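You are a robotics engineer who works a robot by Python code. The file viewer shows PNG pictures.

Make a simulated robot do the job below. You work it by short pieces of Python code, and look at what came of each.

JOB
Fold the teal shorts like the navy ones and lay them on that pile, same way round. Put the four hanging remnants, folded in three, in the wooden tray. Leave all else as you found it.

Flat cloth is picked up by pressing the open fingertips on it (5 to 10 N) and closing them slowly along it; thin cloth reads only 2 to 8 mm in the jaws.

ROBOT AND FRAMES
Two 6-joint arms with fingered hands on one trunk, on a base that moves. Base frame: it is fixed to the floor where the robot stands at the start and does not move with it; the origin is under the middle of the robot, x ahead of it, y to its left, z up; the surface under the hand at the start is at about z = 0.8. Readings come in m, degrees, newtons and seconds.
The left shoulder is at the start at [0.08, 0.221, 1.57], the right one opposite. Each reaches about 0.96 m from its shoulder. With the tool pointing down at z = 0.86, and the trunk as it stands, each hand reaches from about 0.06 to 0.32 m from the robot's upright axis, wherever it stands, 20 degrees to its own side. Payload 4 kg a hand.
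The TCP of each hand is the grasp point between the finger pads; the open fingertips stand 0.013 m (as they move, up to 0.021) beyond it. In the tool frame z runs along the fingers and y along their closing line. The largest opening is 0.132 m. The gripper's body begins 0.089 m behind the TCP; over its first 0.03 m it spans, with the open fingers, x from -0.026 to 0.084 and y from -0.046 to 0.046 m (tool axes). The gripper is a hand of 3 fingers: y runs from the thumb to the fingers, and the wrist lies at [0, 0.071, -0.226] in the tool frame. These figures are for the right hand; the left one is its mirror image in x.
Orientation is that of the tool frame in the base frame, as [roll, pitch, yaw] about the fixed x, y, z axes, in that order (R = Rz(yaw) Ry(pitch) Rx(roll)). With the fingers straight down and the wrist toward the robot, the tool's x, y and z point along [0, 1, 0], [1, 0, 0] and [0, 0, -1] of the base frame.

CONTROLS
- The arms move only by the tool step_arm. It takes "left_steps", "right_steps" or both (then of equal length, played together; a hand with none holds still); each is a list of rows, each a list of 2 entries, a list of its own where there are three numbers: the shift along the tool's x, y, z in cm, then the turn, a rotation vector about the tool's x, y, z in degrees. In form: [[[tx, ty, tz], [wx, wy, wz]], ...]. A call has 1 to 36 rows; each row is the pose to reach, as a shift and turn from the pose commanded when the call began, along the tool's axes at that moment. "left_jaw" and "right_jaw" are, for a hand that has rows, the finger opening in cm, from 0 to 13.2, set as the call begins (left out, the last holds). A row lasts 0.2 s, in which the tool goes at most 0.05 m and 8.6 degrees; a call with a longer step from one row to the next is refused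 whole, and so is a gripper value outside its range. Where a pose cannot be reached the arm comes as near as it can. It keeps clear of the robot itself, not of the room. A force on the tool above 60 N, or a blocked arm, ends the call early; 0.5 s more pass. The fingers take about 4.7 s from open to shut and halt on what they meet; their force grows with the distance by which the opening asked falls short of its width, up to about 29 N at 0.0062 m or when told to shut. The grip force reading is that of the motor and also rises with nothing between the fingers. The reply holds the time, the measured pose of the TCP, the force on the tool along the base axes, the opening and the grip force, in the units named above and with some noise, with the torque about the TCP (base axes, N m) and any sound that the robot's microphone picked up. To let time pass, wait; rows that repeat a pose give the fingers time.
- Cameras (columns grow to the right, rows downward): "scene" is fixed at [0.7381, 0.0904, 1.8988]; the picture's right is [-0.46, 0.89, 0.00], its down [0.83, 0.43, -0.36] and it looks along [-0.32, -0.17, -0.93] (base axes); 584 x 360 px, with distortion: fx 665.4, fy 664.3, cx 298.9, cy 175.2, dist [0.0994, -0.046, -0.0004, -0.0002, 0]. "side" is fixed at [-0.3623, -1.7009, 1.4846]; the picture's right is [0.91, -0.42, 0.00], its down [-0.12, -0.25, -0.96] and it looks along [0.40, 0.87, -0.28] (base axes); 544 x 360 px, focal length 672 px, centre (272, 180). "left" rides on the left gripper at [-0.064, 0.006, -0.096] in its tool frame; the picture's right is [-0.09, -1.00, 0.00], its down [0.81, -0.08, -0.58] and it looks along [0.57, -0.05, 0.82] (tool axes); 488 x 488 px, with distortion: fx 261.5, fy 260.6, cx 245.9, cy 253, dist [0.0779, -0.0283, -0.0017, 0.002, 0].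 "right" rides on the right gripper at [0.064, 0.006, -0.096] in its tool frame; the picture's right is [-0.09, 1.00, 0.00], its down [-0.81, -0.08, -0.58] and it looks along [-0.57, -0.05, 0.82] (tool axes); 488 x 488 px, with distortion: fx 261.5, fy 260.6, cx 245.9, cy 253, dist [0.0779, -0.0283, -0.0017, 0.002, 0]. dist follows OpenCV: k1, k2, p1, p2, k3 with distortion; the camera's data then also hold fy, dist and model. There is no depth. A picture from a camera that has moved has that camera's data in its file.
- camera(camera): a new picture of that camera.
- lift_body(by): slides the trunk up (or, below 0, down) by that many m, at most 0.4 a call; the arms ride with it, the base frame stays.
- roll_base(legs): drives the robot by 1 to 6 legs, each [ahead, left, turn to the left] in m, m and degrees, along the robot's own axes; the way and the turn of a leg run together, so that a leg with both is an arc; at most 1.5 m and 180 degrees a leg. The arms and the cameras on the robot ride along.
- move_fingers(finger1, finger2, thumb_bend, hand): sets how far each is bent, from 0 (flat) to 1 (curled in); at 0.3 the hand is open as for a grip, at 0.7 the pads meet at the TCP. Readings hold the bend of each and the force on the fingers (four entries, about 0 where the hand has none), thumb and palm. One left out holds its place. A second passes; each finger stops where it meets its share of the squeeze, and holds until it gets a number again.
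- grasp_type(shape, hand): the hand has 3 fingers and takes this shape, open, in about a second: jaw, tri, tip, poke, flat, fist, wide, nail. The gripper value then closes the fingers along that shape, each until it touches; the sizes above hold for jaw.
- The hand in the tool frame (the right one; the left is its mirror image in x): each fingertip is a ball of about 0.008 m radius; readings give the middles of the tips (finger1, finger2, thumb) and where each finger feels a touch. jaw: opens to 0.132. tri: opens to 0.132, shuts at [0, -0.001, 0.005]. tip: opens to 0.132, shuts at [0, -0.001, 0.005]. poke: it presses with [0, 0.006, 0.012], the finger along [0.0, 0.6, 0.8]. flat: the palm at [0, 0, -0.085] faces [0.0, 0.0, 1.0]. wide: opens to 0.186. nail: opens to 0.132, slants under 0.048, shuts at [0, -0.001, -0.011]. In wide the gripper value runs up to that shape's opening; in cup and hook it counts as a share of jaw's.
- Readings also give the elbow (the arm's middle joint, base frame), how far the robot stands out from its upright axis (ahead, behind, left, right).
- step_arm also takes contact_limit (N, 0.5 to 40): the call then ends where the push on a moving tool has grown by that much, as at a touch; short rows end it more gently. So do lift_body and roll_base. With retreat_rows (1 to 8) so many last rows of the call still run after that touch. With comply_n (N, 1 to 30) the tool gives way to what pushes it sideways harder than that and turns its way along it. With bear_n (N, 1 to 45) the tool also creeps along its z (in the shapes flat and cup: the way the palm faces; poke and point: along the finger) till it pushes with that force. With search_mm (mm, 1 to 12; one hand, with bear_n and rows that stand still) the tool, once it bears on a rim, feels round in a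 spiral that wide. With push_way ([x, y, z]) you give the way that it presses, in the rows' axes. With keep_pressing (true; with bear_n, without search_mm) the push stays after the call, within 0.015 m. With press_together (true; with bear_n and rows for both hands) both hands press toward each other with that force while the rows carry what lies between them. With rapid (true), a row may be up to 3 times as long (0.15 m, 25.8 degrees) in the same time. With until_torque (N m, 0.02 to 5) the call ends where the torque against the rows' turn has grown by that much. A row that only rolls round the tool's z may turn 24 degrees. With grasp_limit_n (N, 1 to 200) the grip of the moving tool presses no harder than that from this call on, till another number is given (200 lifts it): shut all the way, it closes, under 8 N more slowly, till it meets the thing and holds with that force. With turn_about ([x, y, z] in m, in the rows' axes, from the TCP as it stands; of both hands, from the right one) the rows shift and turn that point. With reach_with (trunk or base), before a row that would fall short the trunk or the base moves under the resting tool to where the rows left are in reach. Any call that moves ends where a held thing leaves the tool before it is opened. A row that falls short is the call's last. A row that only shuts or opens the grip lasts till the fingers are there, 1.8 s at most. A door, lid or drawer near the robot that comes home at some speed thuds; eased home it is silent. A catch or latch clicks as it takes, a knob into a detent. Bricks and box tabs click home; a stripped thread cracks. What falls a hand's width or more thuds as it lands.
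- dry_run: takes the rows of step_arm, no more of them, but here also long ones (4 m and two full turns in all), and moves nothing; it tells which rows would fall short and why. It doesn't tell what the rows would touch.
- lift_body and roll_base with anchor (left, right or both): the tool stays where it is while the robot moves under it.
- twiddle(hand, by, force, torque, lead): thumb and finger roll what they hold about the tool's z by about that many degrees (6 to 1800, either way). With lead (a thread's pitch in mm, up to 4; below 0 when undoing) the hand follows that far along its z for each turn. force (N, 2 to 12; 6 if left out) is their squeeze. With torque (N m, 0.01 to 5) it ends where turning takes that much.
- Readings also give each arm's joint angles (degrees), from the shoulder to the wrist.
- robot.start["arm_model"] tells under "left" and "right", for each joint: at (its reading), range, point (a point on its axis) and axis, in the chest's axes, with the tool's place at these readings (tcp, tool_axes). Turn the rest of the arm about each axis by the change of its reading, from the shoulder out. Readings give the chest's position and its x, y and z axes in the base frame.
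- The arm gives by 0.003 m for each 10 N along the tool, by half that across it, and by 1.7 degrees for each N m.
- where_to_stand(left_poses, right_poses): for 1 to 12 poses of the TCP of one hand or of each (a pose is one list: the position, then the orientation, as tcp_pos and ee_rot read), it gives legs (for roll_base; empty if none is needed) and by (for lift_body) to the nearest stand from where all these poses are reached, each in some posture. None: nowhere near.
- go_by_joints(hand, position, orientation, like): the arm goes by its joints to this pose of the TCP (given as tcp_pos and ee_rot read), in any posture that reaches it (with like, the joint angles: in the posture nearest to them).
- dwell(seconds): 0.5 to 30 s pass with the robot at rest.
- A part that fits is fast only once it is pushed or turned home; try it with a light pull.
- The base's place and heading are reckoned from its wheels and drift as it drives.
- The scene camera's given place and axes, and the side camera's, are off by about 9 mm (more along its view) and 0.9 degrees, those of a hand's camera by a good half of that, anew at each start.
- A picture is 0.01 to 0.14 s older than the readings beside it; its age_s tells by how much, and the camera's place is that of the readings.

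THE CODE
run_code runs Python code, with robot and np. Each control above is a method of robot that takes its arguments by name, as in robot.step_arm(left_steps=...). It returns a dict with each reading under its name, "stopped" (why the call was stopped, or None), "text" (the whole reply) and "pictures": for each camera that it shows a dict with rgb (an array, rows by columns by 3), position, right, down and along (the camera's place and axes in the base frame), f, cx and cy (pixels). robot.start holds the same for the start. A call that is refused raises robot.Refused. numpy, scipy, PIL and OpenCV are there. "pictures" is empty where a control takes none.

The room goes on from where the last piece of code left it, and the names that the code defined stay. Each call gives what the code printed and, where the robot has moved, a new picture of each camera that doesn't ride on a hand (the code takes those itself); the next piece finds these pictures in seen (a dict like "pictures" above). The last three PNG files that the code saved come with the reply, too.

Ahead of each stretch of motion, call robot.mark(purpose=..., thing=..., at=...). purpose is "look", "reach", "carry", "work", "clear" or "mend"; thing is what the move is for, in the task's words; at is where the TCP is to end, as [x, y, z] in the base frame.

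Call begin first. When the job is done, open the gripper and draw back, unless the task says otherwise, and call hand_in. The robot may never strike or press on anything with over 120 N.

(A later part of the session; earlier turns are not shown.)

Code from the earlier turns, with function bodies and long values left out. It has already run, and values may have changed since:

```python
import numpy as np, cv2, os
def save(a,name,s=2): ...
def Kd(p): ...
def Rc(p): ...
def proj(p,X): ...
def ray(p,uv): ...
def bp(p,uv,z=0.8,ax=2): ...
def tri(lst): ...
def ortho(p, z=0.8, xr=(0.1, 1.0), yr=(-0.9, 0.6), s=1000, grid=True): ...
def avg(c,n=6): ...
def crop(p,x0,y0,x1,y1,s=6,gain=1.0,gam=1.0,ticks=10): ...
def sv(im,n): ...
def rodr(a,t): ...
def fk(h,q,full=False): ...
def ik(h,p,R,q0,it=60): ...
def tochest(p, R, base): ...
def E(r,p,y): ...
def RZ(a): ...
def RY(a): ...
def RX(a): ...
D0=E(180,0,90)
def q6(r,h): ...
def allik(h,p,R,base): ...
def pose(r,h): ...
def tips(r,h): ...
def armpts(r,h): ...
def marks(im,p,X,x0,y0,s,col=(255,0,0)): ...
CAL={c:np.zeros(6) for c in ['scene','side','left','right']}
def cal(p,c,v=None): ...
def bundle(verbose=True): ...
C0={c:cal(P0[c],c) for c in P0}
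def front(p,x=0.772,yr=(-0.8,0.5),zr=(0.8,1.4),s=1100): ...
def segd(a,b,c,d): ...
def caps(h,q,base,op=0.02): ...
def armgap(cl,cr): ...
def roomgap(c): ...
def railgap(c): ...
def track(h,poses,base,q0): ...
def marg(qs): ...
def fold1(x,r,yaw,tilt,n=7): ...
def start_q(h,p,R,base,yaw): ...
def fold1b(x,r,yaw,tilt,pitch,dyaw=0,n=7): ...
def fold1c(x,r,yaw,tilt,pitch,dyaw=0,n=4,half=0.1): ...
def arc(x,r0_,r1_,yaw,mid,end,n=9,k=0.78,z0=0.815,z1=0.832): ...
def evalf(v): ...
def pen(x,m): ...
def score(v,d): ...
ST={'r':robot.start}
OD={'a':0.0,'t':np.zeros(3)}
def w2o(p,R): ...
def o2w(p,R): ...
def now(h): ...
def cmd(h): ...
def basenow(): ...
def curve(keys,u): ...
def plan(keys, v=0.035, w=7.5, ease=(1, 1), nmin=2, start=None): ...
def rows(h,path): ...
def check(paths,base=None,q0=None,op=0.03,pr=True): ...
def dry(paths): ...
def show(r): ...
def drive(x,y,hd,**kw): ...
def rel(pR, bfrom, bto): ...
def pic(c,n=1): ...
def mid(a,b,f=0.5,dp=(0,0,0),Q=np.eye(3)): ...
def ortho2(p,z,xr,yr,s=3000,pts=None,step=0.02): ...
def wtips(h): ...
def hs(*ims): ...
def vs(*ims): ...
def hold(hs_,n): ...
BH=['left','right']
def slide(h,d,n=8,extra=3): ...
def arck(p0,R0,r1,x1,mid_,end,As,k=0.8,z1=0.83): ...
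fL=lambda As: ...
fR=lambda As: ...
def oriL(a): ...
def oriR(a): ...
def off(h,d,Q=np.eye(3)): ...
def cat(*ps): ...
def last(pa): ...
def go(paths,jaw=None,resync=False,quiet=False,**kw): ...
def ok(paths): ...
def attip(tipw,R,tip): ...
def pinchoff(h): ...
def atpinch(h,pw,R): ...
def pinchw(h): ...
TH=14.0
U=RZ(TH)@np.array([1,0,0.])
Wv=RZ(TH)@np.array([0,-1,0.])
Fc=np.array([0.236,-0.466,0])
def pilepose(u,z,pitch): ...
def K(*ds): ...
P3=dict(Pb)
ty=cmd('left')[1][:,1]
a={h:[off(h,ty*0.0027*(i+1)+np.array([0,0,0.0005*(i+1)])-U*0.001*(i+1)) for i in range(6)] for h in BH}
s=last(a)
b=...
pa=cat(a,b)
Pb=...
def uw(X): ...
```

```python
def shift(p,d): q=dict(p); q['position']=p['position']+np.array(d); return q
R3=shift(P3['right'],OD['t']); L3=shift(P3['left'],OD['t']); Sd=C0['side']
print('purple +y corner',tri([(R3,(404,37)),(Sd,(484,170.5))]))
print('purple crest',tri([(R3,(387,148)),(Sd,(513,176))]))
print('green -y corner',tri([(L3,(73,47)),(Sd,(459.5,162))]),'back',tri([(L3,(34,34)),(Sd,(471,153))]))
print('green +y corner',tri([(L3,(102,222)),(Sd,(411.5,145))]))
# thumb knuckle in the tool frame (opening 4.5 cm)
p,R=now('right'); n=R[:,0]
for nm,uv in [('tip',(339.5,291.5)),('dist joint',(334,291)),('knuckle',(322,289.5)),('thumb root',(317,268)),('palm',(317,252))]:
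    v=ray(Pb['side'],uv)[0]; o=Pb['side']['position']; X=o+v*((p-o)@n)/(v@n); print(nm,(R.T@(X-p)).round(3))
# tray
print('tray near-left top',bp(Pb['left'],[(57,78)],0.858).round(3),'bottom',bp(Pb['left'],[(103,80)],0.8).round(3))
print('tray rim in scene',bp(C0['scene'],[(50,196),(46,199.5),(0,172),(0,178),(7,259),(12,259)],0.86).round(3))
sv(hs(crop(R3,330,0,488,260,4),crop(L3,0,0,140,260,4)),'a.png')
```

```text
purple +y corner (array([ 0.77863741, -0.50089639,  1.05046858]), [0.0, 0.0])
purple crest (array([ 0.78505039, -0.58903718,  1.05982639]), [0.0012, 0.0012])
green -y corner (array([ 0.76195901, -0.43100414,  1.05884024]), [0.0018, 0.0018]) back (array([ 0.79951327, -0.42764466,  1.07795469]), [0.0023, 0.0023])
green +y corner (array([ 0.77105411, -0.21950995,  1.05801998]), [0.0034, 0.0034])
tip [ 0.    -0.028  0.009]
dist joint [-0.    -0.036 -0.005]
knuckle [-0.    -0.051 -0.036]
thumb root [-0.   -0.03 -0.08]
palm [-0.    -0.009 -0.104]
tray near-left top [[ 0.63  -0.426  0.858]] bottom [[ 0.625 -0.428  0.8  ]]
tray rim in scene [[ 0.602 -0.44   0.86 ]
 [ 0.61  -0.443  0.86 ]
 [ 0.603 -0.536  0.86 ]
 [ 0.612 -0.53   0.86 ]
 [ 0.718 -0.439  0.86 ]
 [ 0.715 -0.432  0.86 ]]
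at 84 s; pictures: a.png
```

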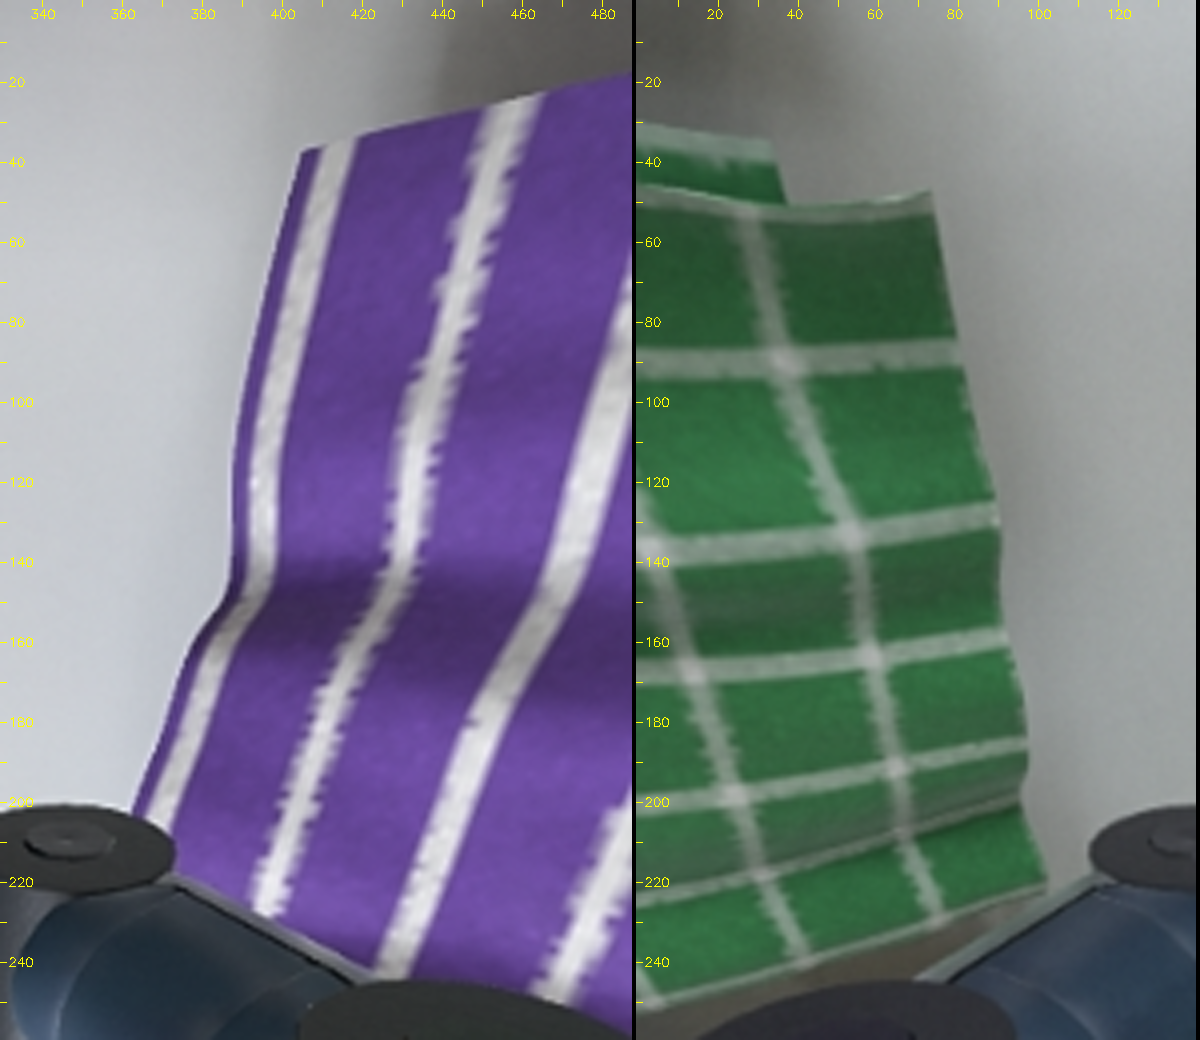

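```python
X,e=tri([(R3,(225,402)),(Pb['right'],(333,365))]); print('yellow garment',X.round(3),e)
zb=X[2]
print('top edge',bp(Pb['right'],[(158,320),(340,258),(160,480)],zb).round(3))
print('foot',bp(Pb['right'],[(150,305),(300,247)],0.0).round(3))
print('R3 top edge',bp(R3,[(0,357),(60,338)],zb).round(3),'foot',bp(R3,[(0,346),(60,326)],0).round(3))
sv(hs(crop(Pb['right'],100,200,400,488,3,1.0),crop(R3,0,250,250,488,3)),'a.png')
```

```text
yellow garment [ 0.842 -1.285  0.798] [0.0009, 0.0009]
top edge [[ 0.295 -0.842  0.798]
 [ 0.689 -0.872  0.798]
 [ 0.287 -1.139  0.798]]
foot [[ 0.604 -1.452  0.   ]
 [ 1.764 -1.415  0.   ]]
R3 top edge [[ 0.465 -0.842  0.798]
 [ 0.521 -0.85   0.798]] foot [[ 0.463 -1.376  0.   ]
 [ 0.646 -1.39   0.   ]]
at 84 s; pictures: a.png
```

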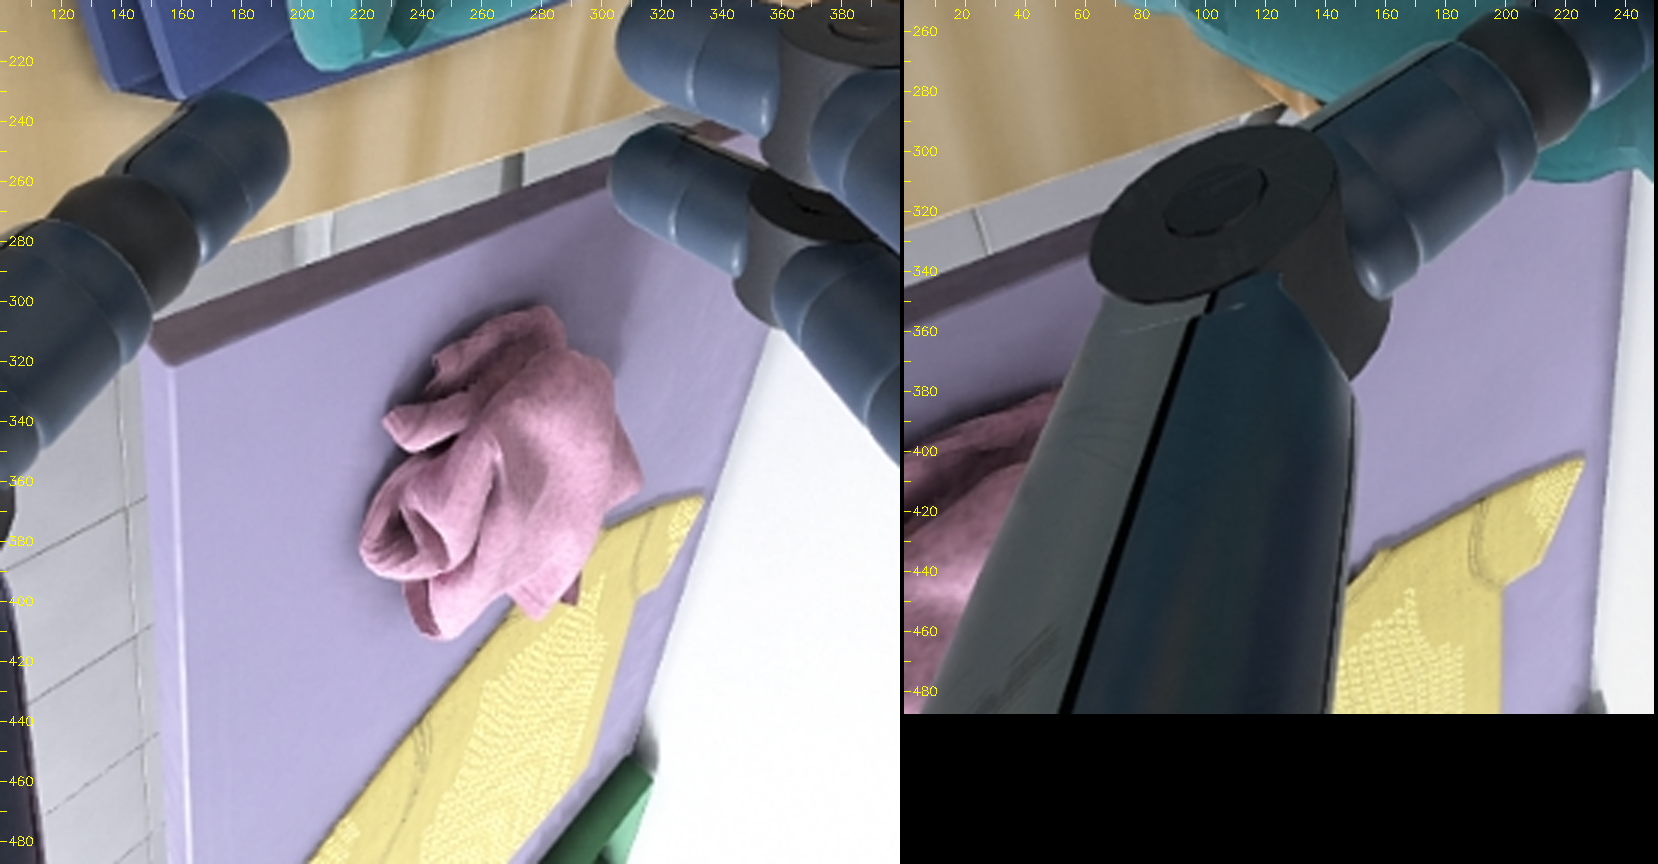

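```python
SG={'left':1,'right':-1}
def HR(h,pitch,toe,yaw=0): return RZ(yaw-SG[h]*toe)@RY(-pitch)@D0
def both(x,yc,z,half,pitch,toe,yaw=0):
    n=RZ(yaw)@np.array([0,1,0.])
    return {h:(np.array([x,yc,z])+SG[h]*half*n,HR(h,pitch,toe,yaw)) for h in BH}
for bx,cz,toe in [(-0.02,1.49,24),(0.0,1.50,24),(0.0,1.50,30),(-0.02,1.48,28)]:
    base=(bx,0,0,cz); print(base,toe)
    s=both(0.55,0,0.98,0.1,70,12); q0={h:ik(h,*tochest(*s[h],base),[-10,10,80,0,-50,0])[0] for h in BH}
    pa=plan(K(both(0.68,0,1.05,0.085,118,toe),both(0.778,0,1.075,0.085,118,toe)),start=s); Q=check(pa,base,q0,0.08); q0={h:Q[h][-1] for h in BH}
    pb=plan(K(both(0.62,0,1.04,0.095,95,20),both(0.45,0,0.96,0.095,70,12),both(0.31,0,0.84,0.095,50,8)),start=last(pa)); Q=check(pb,base,q0); q0={h:Q[h][-1] for h in BH}
    pc=plan(K(both(0.30,0,0.88,0.095,40,6),both(0.47,0,0.86,0.095,14,2),both(0.485,0,0.816,0.095,0,0)),start=last(pb)); Q=check(pc,base,q0); q0={h:Q[h][-1] for h in BH}
    pd=plan(K(both(0.49,0,0.9,0.095,25,0),both(0.53,0,1.05,0.095,52,0),both(0.58,0,1.24,0.095,78,0)),start=last(pc)); Q=check(pd,base,q0)
```

```text
(-0.02, 0, 0, 1.49) 24
left n 12 err 0.0001 margin 40 |q5|min 17 elbow min 49 max dq 32 end [-5.0, 25.0, 49.0, 101.0, -19.0, -106.0]
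right n 12 err 0.0001 margin 40 |q5|min 17 elbow min 49 max dq 32 end [-5.0, 25.0, 49.0, 101.0, -19.0, -106.0]
armgap 0.064 room 0.142 rail -0.020
left n 18 err 0.0002 margin 31 |q5|min 19 elbow min 55 max dq 26 end [-41.0, -31.0, 109.0, -6.0, -69.0, 35.0]
right n 18 err 0.0002 margin 31 |q5|min 19 elbow min 55 max dq 26 end [-41.0, -31.0, 109.0, -6.0, -69.0, 35.0]
armgap 0.032 room 0.067 rail -0.020
left n 11 err 0.0177 margin 0 |q5|min 72 elbow min 51 max dq 12 end [-14.0, 25.0, 51.0, 10.0, -114.0, 15.0]
right n 11 err 0.0176 margin 0 |q5|min 72 elbow min 51 max dq 12 end [-14.0, 25.0, 51.0, 10.0, -114.0, 15.0]
armgap 0.005 room 0.063 rail 0.149
left n 16 err 0.0002 margin 0 |q5|min 103 elbow min 56 max dq 12 end [-22.0, 7.0, 132.0, -14.0, -103.0, 15.0]
right n 16 err 0.0002 margin 0 |q5|min 103 elbow min 56 max dq 12 end [-22.0, 7.0, 132.0, -14.0, -103.0, 15.0]
armgap 0.008 room 0.090 rail 0.146
(0.0, 0, 0, 1.5) 24
left n 12 err 0.0001 margin 39 |q5|min 16 elbow min 52 max dq 35 end [-5.0, 21.0, 52.0, 101.0, -19.0, -106.0]
right n 12 err 0.0001 margin 39 |q5|min 16 elbow min 52 max dq 34 end [-5.0, 21.0, 52.0, 101.0, -19.0, -105.0]
armgap 0.064 room 0.142 rail -0.020
left n 18 err 0.0002 margin 31 |q5|min 18 elbow min 58 max dq 25 end [-46.0, -33.0, 108.0, -7.0, -67.0, 40.0]
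right n 18 err 0.0002 margin 31 |q5|min 18 elbow min 58 max dq 25 end [-46.0, -33.0, 108.0, -7.0, -67.0, 40.0]
armgap 0.031 room 0.051 rail -0.020
left n 11 err 0.0137 margin 0 |q5|min 70 elbow min 54 max dq 12 end [-15.0, 21.0, 54.0, 10.0, -114.0, 16.0]
right n 11 err 0.0136 margin 0 |q5|min 70 elbow min 54 max dq 12 end [-15.0, 21.0, 54.0, 10.0, -114.0, 16.0]
armgap 0.006 room 0.045 rail 0.149
left n 16 err 0.0001 margin 1 |q5|min 102 elbow min 59 max dq 11 end [-23.0, 4.0, 134.0, -14.0, -102.0, 16.0]
right n 16 err 0.0001 margin 1 |q5|min 102 elbow min 59 max dq 11 end [-23.0, 4.0, 134.0, -14.0, -102.0, 16.0]
armgap 0.008 room 0.090 rail 0.146
(0.0, 0, 0, 1.5) 30
left n 12 err 0.0002 margin 39 |q5|min 24 elbow min 49 max dq 26 end [-2.0, 23.0, 49.0, 98.0, -27.0, -105.0]
right n 12 err 0.0002 margin 39 |q5|min 24 elbow min 49 max dq 26 end [-2.0, 23.0, 49.0, 98.0, -27.0, -105.0]
armgap 0.066 room 0.142 rail -0.020
left n 18 err 0.0002 margin 31 |q5|min 25 elbow min 56 max dq 21 end [-46.0, -33.0, 108.0, -7.0, -67.0, 40.0]
right n 18 err 0.0002 margin 31 |q5|min 25 elbow min 56 max dq 21 end [-46.0, -33.0, 108.0, -7.0, -67.0, 40.0]
armgap 0.031 room 0.051 rail -0.020
left n 11 err 0.0137 margin 0 |q5|min 70 elbow min 54 max dq 12 end [-15.0, 21.0, 54.0, 10.0, -114.0, 16.0]
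right n 11 err 0.0136 margin 0 |q5|min 70 elbow min 54 max dq 12 end [-15.0, 21.0, 54.0, 10.0, -114.0, 16.0]
armgap 0.006 room 0.045 rail 0.149
left n 16 err 0.0001 margin 1 |q5|min 102 elbow min 59 max dq 11 end [-23.0, 4.0, 134.0, -14.0, -102.0, 16.0]
right n 16 err 0.0001 margin 1 |q5|min 102 elbow min 59 max dq 11 end [-23.0, 4.0, 134.0, -14.0, -102.0, 16.0]
armgap 0.008 room 0.090 rail 0.146
(-0.02, 0, 0, 1.48) 28
left n 12 err 0.0001 margin 38 |q5|min 23 elbow min 50 max dq 26 end [-3.0, 25.0, 50.0, 94.0, -24.0, -100.0]
right n 12 err 0.0001 margin 38 |q5|min 23 elbow min 50 max dq 26 end [-3.0, 25.0, 50.0, 94.0, -24.0, -100.0]
armgap 0.065 room 0.141 rail -0.020
left n 18 err 0.0002 margin 29 |q5|min 24 elbow min 56 max dq 21 end [-41.0, -32.0, 111.0, -6.0, -71.0, 35.0]
right n 18 err 0.0002 margin 29 |q5|min 24 elbow min 56 max dq 21 end [-41.0, -32.0, 111.0, -6.0, -71.0, 35.0]
armgap 0.032 room 0.066 rail -0.020
left n 11 err 0.0302 margin 0 |q5|min 73 elbow min 54 max dq 12 end [-14.0, 24.0, 54.0, 10.0, -115.0, 16.0]
right n 11 err 0.0301 margin 0 |q5|min 73 elbow min 54 max dq 12 end [-14.0, 24.0, 54.0, 10.0, -115.0, 16.0]
armgap 0.002 room 0.061 rail 0.149
left n 16 err 0.0125 margin 0 |q5|min 104 elbow min 59 max dq 12 end [-22.0, 8.0, 132.0, -14.0, -104.0, 14.0]
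right n 16 err 0.0124 margin 0 |q5|min 104 elbow min 59 max dq 12 end [-22.0, 8.0, 132.0, -14.0, -104.0, 14.0]
armgap 0.006 room 0.088 rail 0.146
at 84 s; pictures: none, as the robot has not moved
```

```python
CZ=1.515
B4=(0.02,-0.585,0,CZ); bn=basenow()
pre=both(0.665,-0.612,1.04,0.112,118,28)
prer={h:rel(pre[h],B4,bn) for h in BH}
m={h:mid(cmd(h),prer[h],0.45,dp=(0,0,0.03)) for h in BH}
pa=plan(K(m,prer),v=0.04,w=7); Q=check(pa,op=0.08)
if ok(pa):
    robot.mark(purpose='reach',thing='purple remnant',at=pre['left'][0].tolist())
    go(pa,jaw=8,quiet=True)
    r=robot.lift_body(by=round(CZ-basenow()[3],3)); ST['r']=r
    drive(*B4[:3])
    Pb={c:pic(c,2) for c in CAL}
    X=np.vstack([wtips('left'),wtips('right')])
    sv(hs(crop(Pb['left'],0,0,488,488,2,1.0),crop(Pb['right'],0,0,488,488,2,1.0)),'a.png')
    sv(marks(crop(Pb['side'],340,60,544,260,6,1.4),Pb['side'],X,340,60,6),'c.png')
```

```text
left n 14 err 0.0002 margin 29 |q5|min 20 elbow min 70 max dq 30 end [-4.0, 2.0, 70.0, 103.0, -24.0, -109.0]
right n 14 err 0.0002 margin 26 |q5|min 29 elbow min 70 max dq 21 end [4.0, 2.0, 70.0, 97.0, -32.0, -106.0]
armgap 0.017 room 0.180 rail 0.098
t 90.9 stopped None base [0.0072, -0.589, -0.1] chest z 1.5152
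  left [0.6652, -0.4999, 1.0396] [61.9, 0.2, 62.2] F [2.1, 2.2, -3.2] w 0.0799 gf 0.1 ff [0.0, 0.0, 0.1, 0.1, 0.0, 0.1] tips [[-0.0119, 0.0487, 0.0049], [0.0122, 0.0479, 0.0045], [0.0004, -0.0494, 0.0048]] q [-4.0, 2.0, 69.0, 104.0, -24.0, -110.0]
  right [0.6649, -0.723, 1.0406] [62.1, 0.0, 118.1] F [-5.7, 2.3, 2.7] w 0.0794 gf 0.0 ff [0.1, 0.0, 0.0, 0.0, 0.1, 0.0] tips [[0.0126, 0.0484, 0.0045], [-0.0119, 0.0486, 0.0047], [0.0003, -0.0494, 0.0035]] q [4.0, 2.0, 70.0, 97.0, -32.0, -106.0]
at 91 s; pictures: scene, side, a.png, c.png
```

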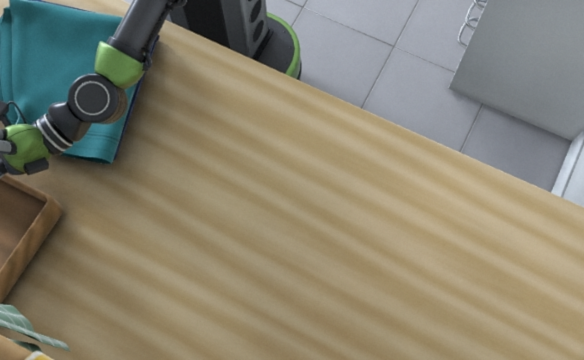

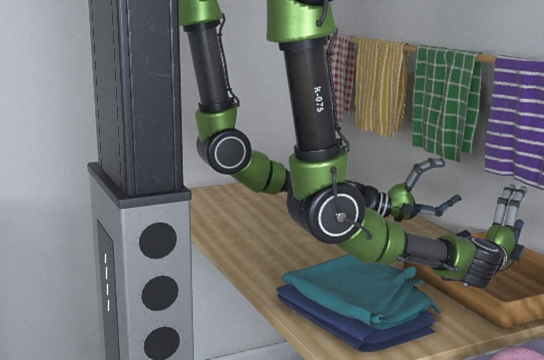

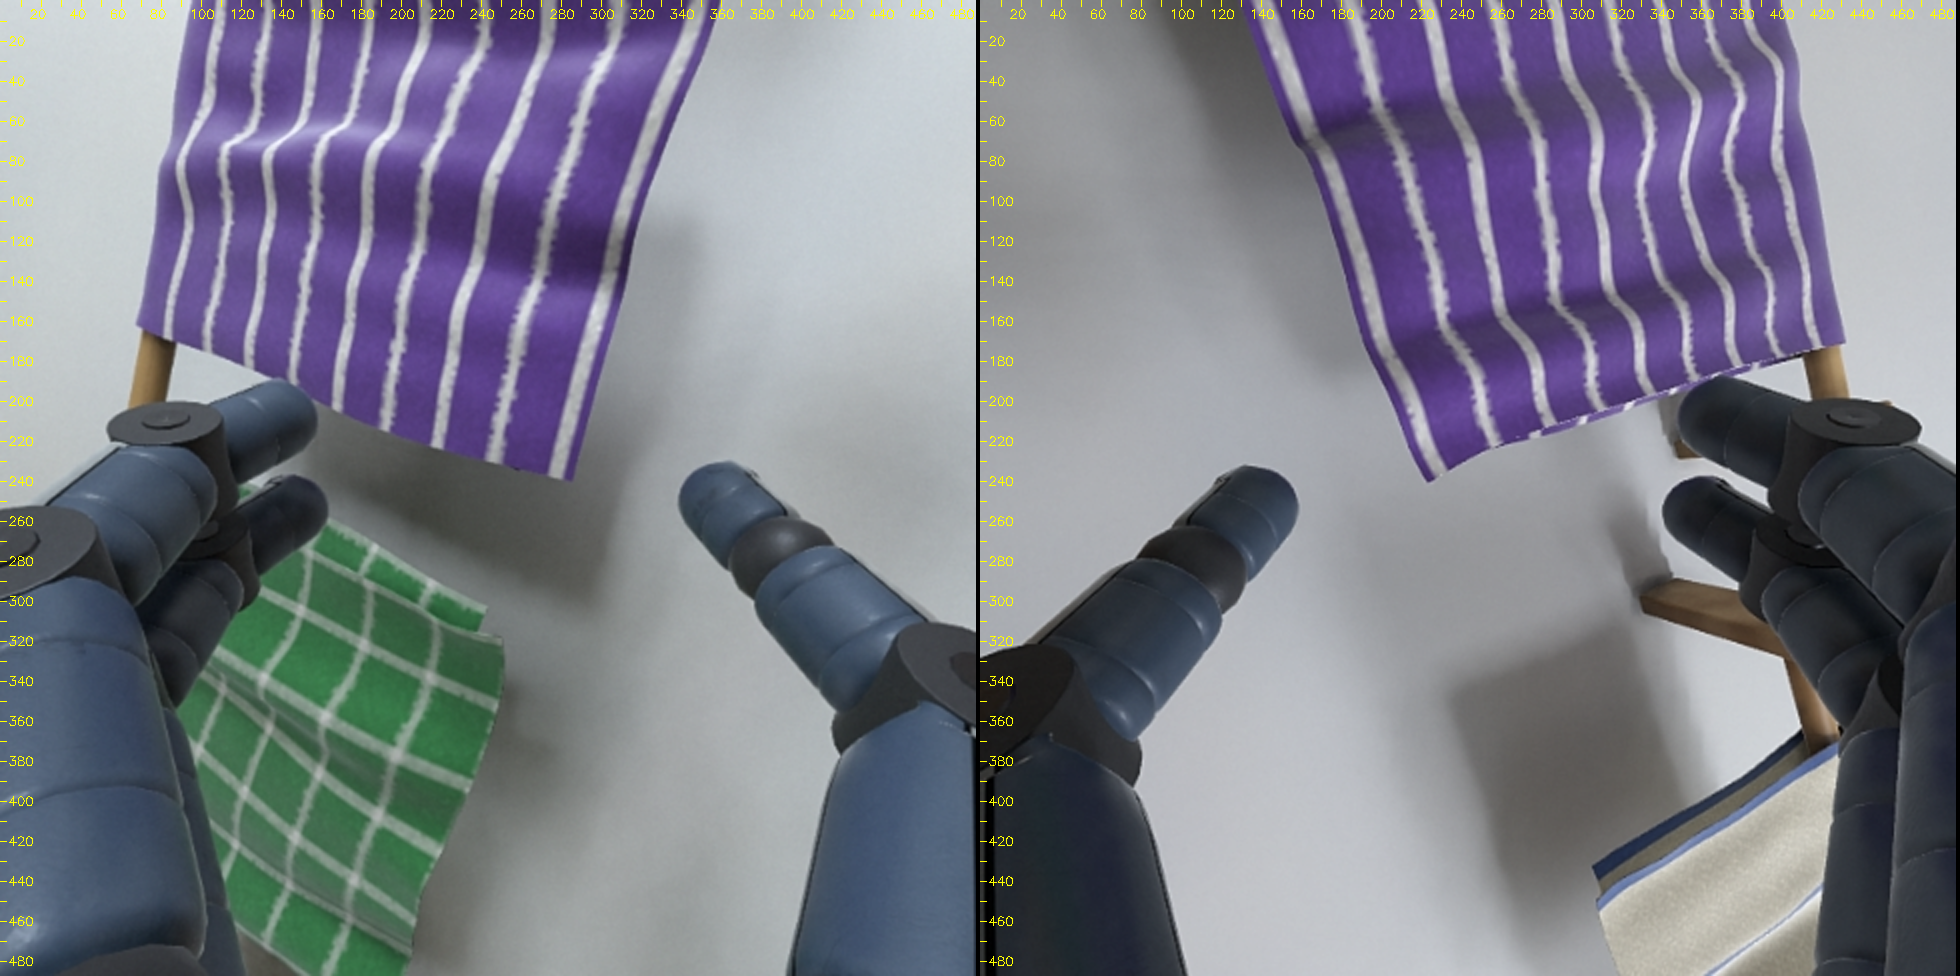

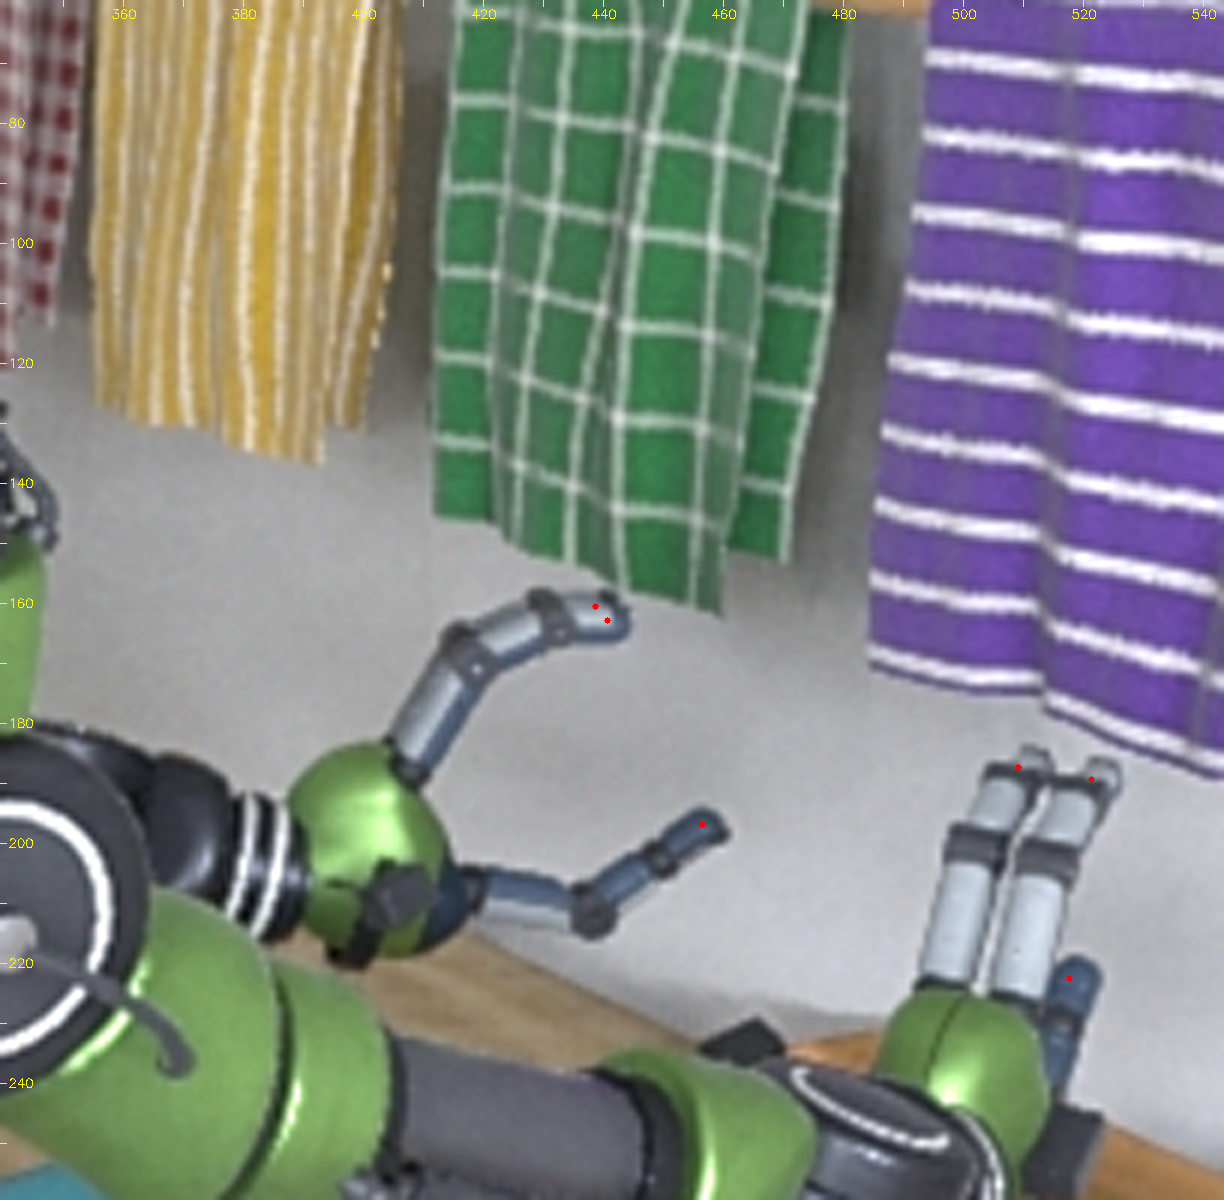

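```python
PP=dict(Pb)
print('+y corner',tri([(PP['left'],(286,240)),(Sd,(484,170.5))]),tri([(PP['left'],(286,240)),(R3,(404,37))]))
print('top +y',tri([(PP['left'],(68,162)),(Sd,(499,55))]))
print('green corner',tri([(PP['left'],(250,318)),(Sd,(459.5,162))]),tri([(PP['left'],(243,303)),(Sd,(471,153))]))
sv(hs(crop(PP['left'],60,120,340,270,5,1.1),),'a.png')
sv(crop(PP['right'],170,120,450,270,5,1.3),'b.png')
for z in [1.047,1.052,1.057]: print(z,bp(PP['right'],[(224,240)],z).round(3))
print('top -y',bp(PP['right'],[(432,171)],1.329).round(3))
```

```text
+y corner (array([ 0.78005536, -0.49913574,  1.05015963]), [0.0003, 0.0003]) (array([ 0.78019794, -0.49970202,  1.05020589]), [0.0008, 0.0008])
top +y (array([ 0.78254981, -0.50324974,  1.33059142]), [0.0051, 0.0051])
green corner (array([ 0.76685006, -0.4252643 ,  1.05499632]), [0.0001, 0.0001]) (array([ 0.802649  , -0.4227215 ,  1.07520369]), [0.0014, 0.0014])
1.047 [[ 0.722 -0.722  1.047]]
1.052 [[ 0.739 -0.723  1.052]]
1.057 [[ 0.756 -0.724  1.057]]
top -y [[ 0.779 -0.73   1.329]]
at 91 s; pictures: a.png, b.png
```

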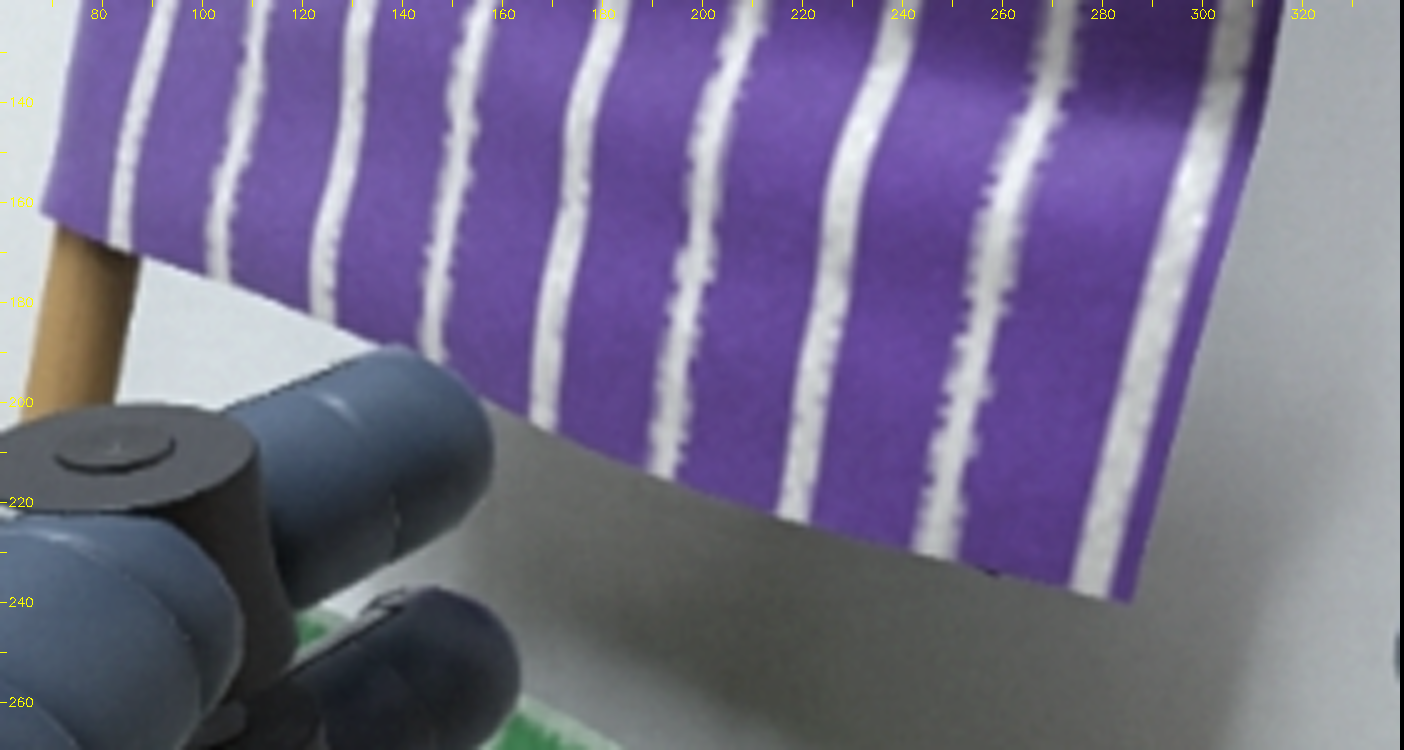

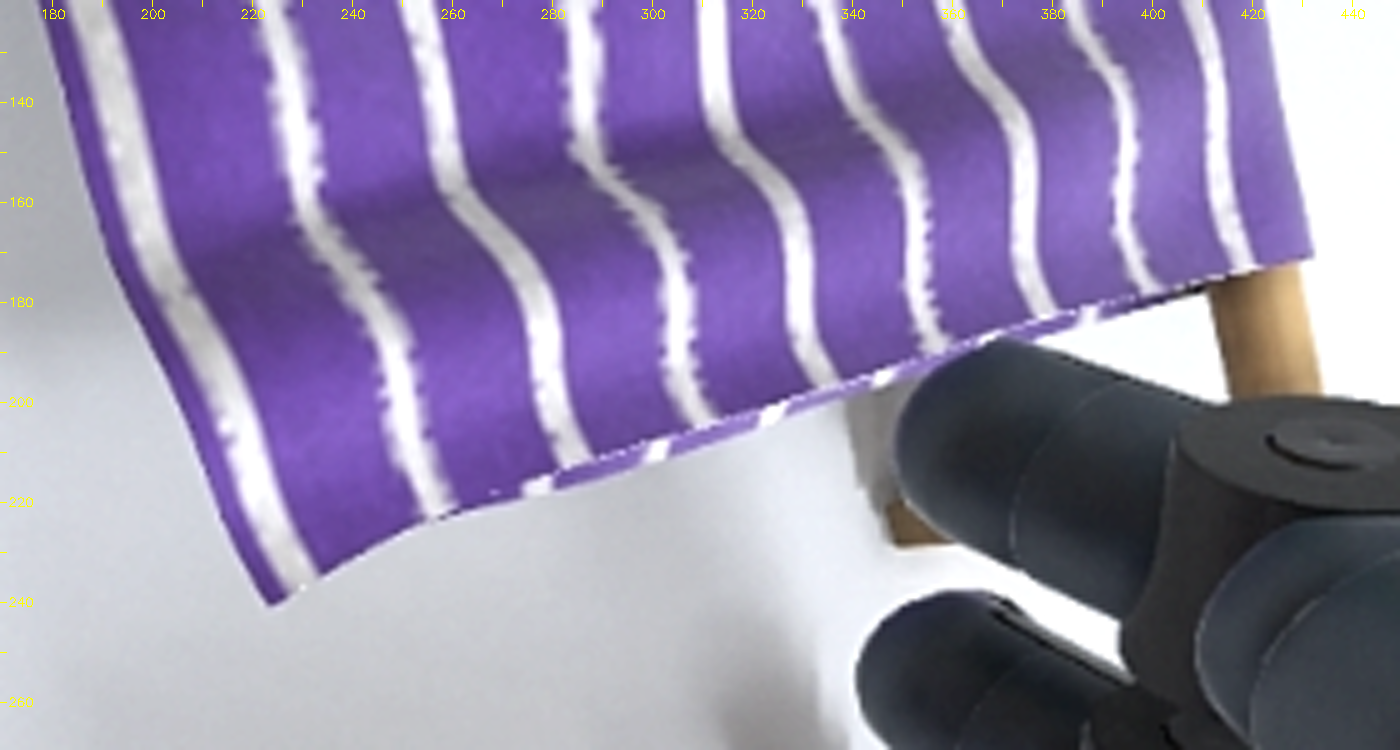

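```python
Ls=[(277.5,238.5),(247,231),(218.5,223),(192.5,215),(168.5,205.5),(146,193),(124,183.5),(103,176),(83.5,169.5)]
Rs=[(229,238),(256,222.5),(284.5,211.5),(310,203),(334,196.5),(356.5,189.5),(379,183),(399.5,177.5),(417.5,173.5)]
A=bp(PP['left'],Ls,0.779,0); print(A.round(3))
print(bp(PP['right'],Rs,0.779,0).round(3))
for dz in [0,0.003,0.006]:
    print(dz,np.array([bp(PP['right'],[u],z+dz)[0] for u,z in zip(Rs,np.linspace(A[0,2],A[-1,2],9))])[:,:2].round(3).tolist())
# bottom edge by stereo
for a,b in [((316,103),(163,75))]: print(tri([(PP['left'],a),(PP['right'],b)]))
```

```text
[[ 0.779 -0.498  1.058]
 [ 0.779 -0.495  1.087]
 [ 0.779 -0.493  1.118]
 [ 0.779 -0.492  1.148]
 [ 0.779 -0.493  1.178]
 [ 0.779 -0.497  1.21 ]
 [ 0.779 -0.498  1.242]
 [ 0.779 -0.498  1.274]
 [ 0.779 -0.498  1.305]]
[[ 0.779 -0.726  1.068]
 [ 0.779 -0.721  1.097]
 [ 0.779 -0.719  1.128]
 [ 0.779 -0.72   1.158]
 [ 0.779 -0.721  1.187]
 [ 0.779 -0.722  1.217]
 [ 0.779 -0.723  1.248]
 [ 0.779 -0.725  1.278]
 [ 0.779 -0.727  1.306]]
0 [[0.745, -0.723], [0.76, -0.72], [0.764, -0.719], [0.769, -0.719], [0.772, -0.721], [0.775, -0.722], [0.775, -0.723], [0.776, -0.725], [0.778, -0.727]]
0.003 [[0.755, -0.724], [0.767, -0.72], [0.769, -0.719], [0.773, -0.719], [0.776, -0.721], [0.778, -0.722], [0.778, -0.723], [0.778, -0.725], [0.781, -0.728]]
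0.006 [[0.764, -0.725], [0.773, -0.72], [0.774, -0.719], [0.777, -0.719], [0.779, -0.721], [0.781, -0.722], [0.78, -0.723], [0.781, -0.725], [0.783, -0.728]]
(array([ 0.76299335, -0.60194211,  1.05714869]), [0.0027, 0.0027])
at 91 s; pictures: none, as the robot has not moved
```

```python
def thumbat(h,pw,R,op): return (np.array(pw,float)-R@np.array([0,-(op/2+0.009),0.004]),R)
RG={h:HR(h,118,28) for h in BH}
def hook(E_,RG,back={'left':0.014,'right':0.016},op=0.06):
    ks={h:[thumbat(h,E_[h]+d,RG[h],op) for d in np.array([[-0.03,0,-0.026],[back[h]-0.003,0,-0.021],[back[h],0,-0.004],[back[h],0,0.009]])] for h in BH}
    return ks
EP={'left':np.array([0.778,-0.521,1.051]),'right':np.array([0.763,-0.702,1.056])}
pa=plan(hook(EP,RG),v=0.018); Q=check(pa,op=0.06)
def handpics(g=1.1,box=(0,0,488,488),s=2,n=1):
    P_={c:pic(c,n) for c in CAL}
    sv(hs(crop(P_['left'],*box,s,g),crop(P_['right'],*box,s,g)),'a.png'); return P_
if ok(pa):
    robot.mark(purpose='reach',thing='purple remnant',at=pa['left'][-1][0].tolist())
    go(pa,jaw=6)
    Pb=handpics(1.2)
    sv(crop(Pb['side'],420,110,544,240,8,1.4),'c.png')
```

```text
left n 10 err 0.0001 margin 48 |q5|min 23 elbow min 50 max dq 7 end [-5.0, 18.0, 58.0, 93.0, -23.0, -98.0]
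right n 10 err 0.0002 margin 54 |q5|min 29 elbow min 56 max dq 5 end [2.0, 15.0, 63.0, 87.0, -29.0, -94.0]
armgap 0.130 room 0.134 rail -0.020
t 94.2 stopped None base [0.0072, -0.589, -0.1] chest z 1.5152
  left [0.7722, -0.5104, 1.0934] [61.9, 0.2, 62.1] F [2.7, 2.5, -3.3] w 0.0594 gf 0.1 ff [0.1, 0.1, 0.1, 0.0, 0.0, 0.1] tips [[-0.012, 0.0385, 0.0047], [0.0119, 0.0377, 0.0052], [-0.0003, -0.0385, 0.0039]] q [-5.0, 17.0, 60.0, 92.0, -23.0, -97.0]
  right [0.7598, -0.7114, 1.0979] [62.1, 0.0, 118.1] F [-5.9, 2.3, 2.2] w 0.0592 gf 0.1 ff [0.1, 0.0, 0.1, 0.1, 0.1, 0.0] tips [[0.0119, 0.0373, 0.0063], [-0.0124, 0.0379, 0.005], [0.0004, -0.0385, 0.0044]] q [2.0, 14.0, 65.0, 85.0, -29.0, -92.0]
   ["left joints allow a turn about the tool's z of: [10.0, -60.0]", "right joints allow a turn about the tool's z of: [70.0, -20.0]"]
at 94 s; pictures: scene, side, a.png, c.png
```

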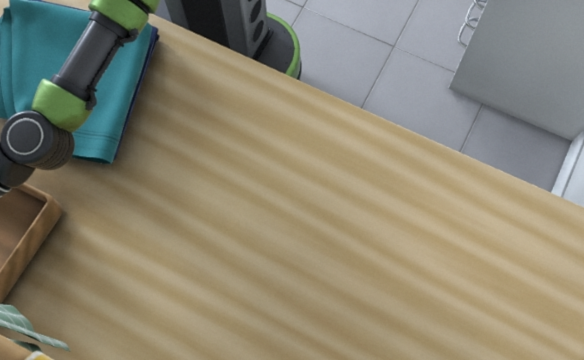

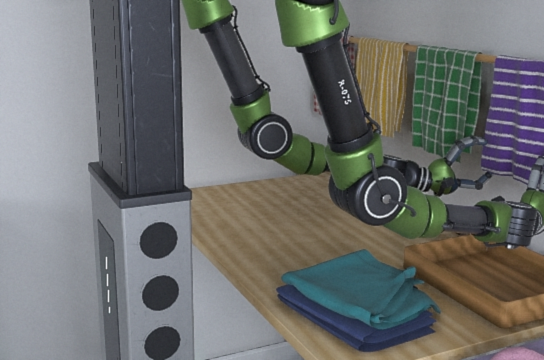

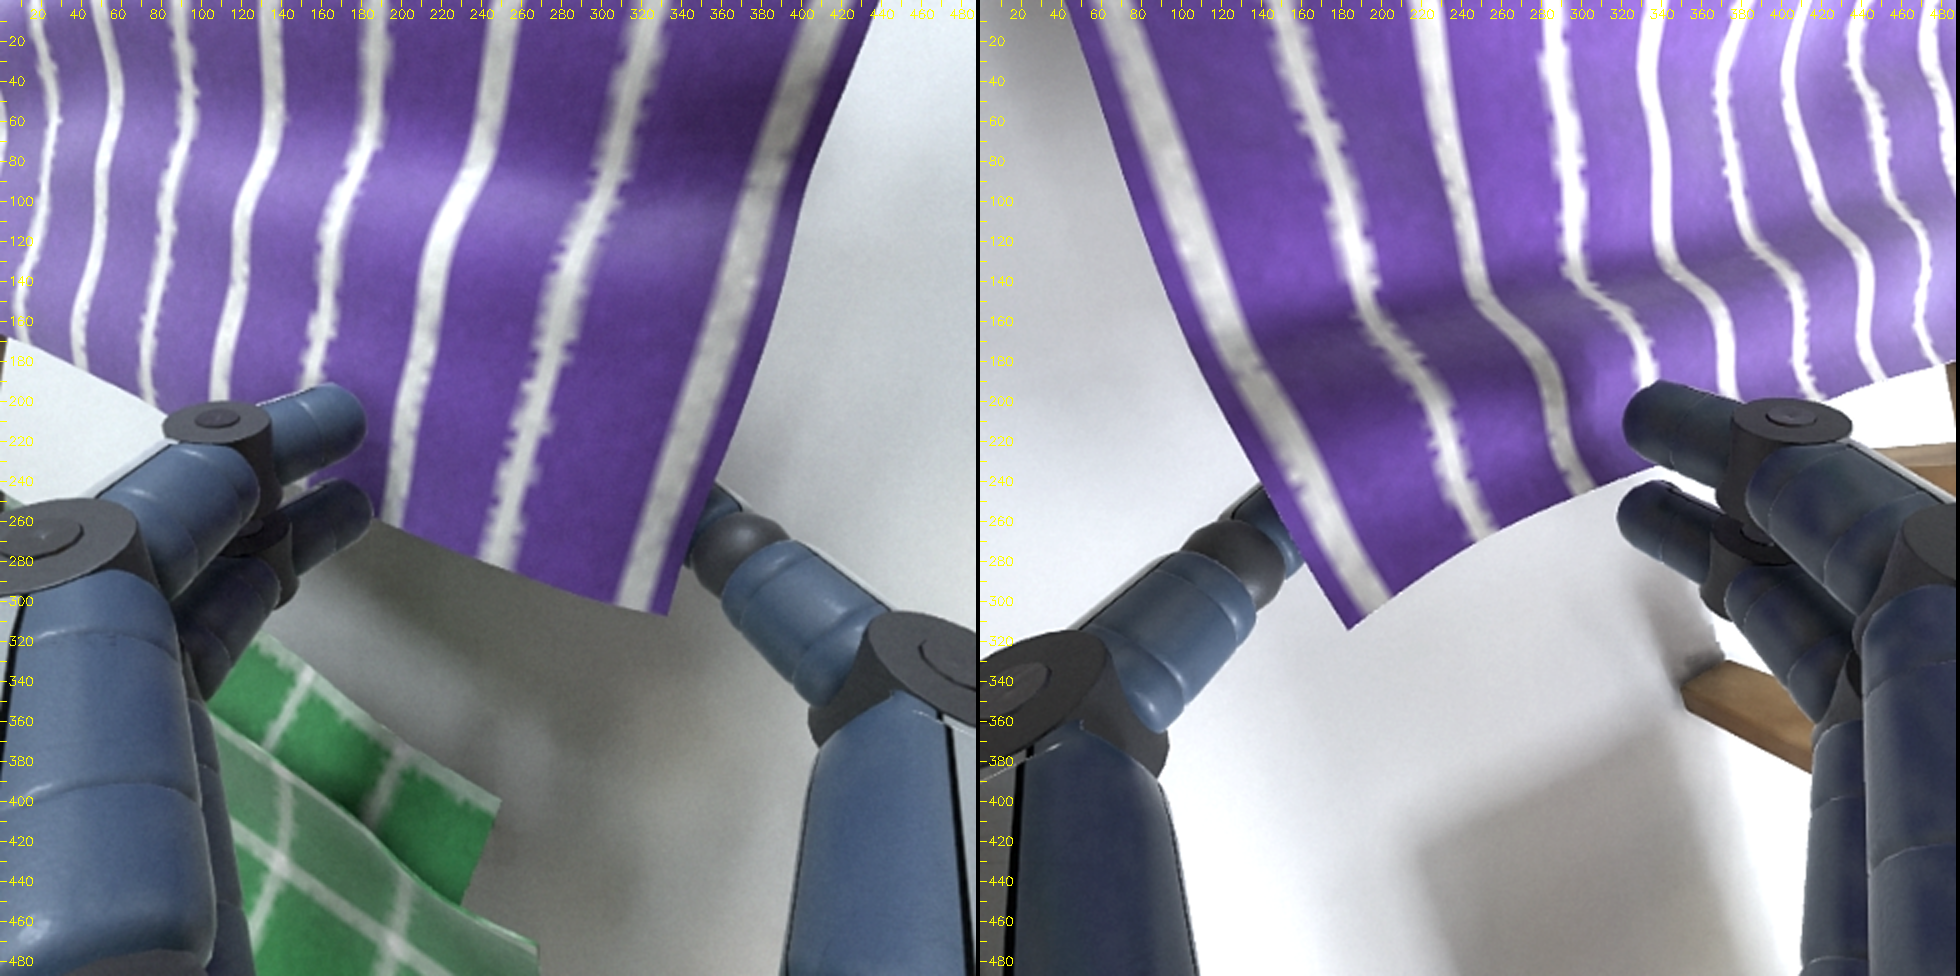

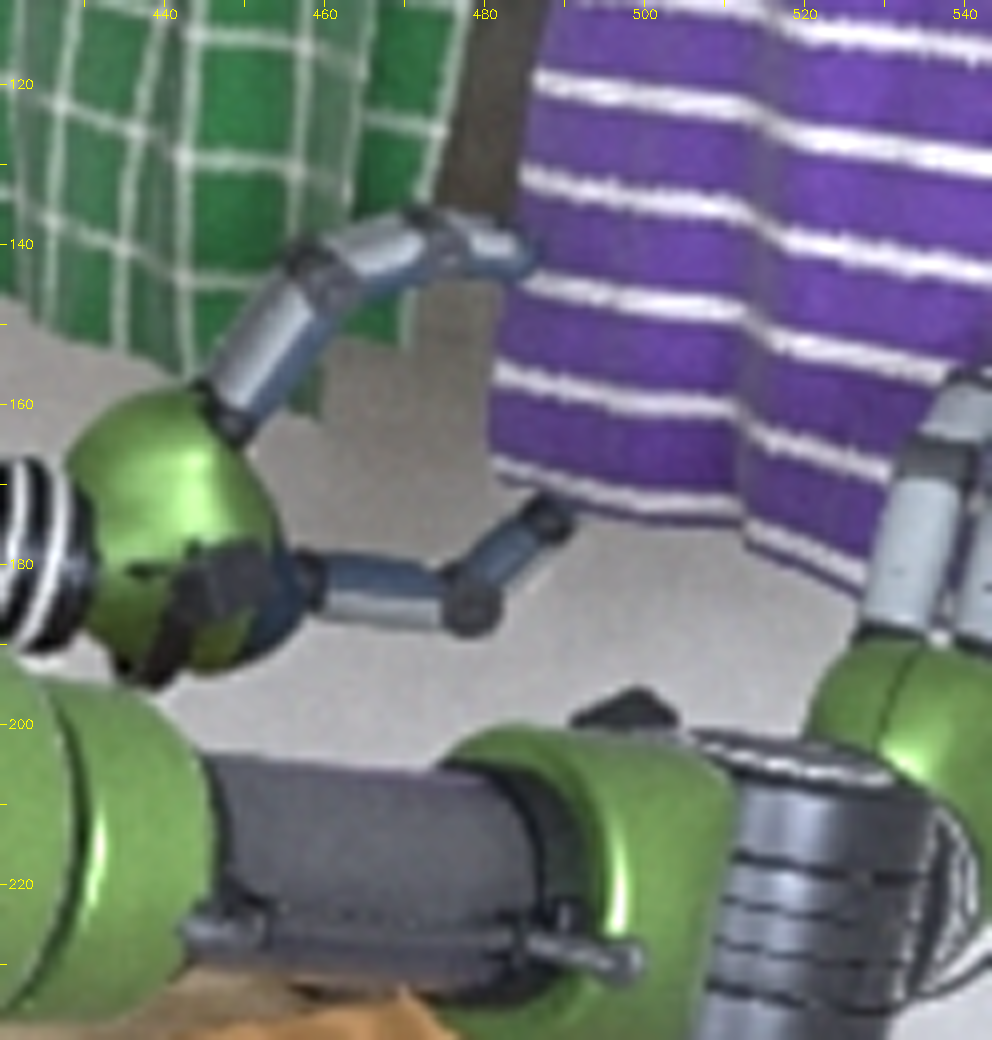

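```python
def closeon(E_,RG,n=11,extra=1):
    out={}
    for h in BH:
        p0,_=cmd(h); p1,R=thumbat(h,E_[h]+[0.006,0,0.016],RG[h],0.0)
        out[h]=[(p0+(p1-p0)*min(1,(i+1)/n),R) for i in range(n+extra)]
    return out
pa=closeon(EP,RG); check(pa)
go(pa,jaw=0)
Pb=handpics(1.2)
```

```text
left n 12 err 0.0001 margin 48 |q5|min 23 elbow min 50 max dq 1 end [-5.0, 20.0, 50.0, 105.0, -23.0, -111.0]
right n 12 err 0.0001 margin 55 |q5|min 29 elbow min 57 max dq 1 end [1.0, 17.0, 57.0, 95.0, -29.0, -102.0]
armgap 0.117 room 0.144 rail -0.020
t 97.4 stopped None base [0.0072, -0.589, -0.1] chest z 1.5152
  left [0.7765, -0.5173, 1.0739] [61.9, 0.2, 62.2] F [2.4, 2.6, -3.6] w 0.0 gf 29.0 ff [0.0, 0.1, 0.0, 0.0, 0.1, 0.0] tips [[-0.0116, 0.0039, 0.0065], [0.0123, 0.001, 0.0058], [-0.0001, -0.0035, 0.0047]] q [-6.0, 20.0, 52.0, 104.0, -22.0, -109.0]
  right [0.7617, -0.7055, 1.0783] [62.1, 0.0, 118.1] F [-5.6, 2.6, 2.5] w 0.0 gf 29.6 ff [0.1, 0.0, 0.0, 0.0, 0.0, 0.0] tips [[0.0124, 0.0043, 0.0061], [-0.0114, 0.0036, 0.0049], [-0.0002, -0.0028, 0.0039]] q [1.0, 16.0, 59.0, 93.0, -29.0, -100.0]
   ["left joints allow a turn about the tool's z of: [10.0, -50.0]", "right joints allow a turn about the tool's z of: [60.0, -20.0]"]
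at 98 s; pictures: scene, side, a.png
```

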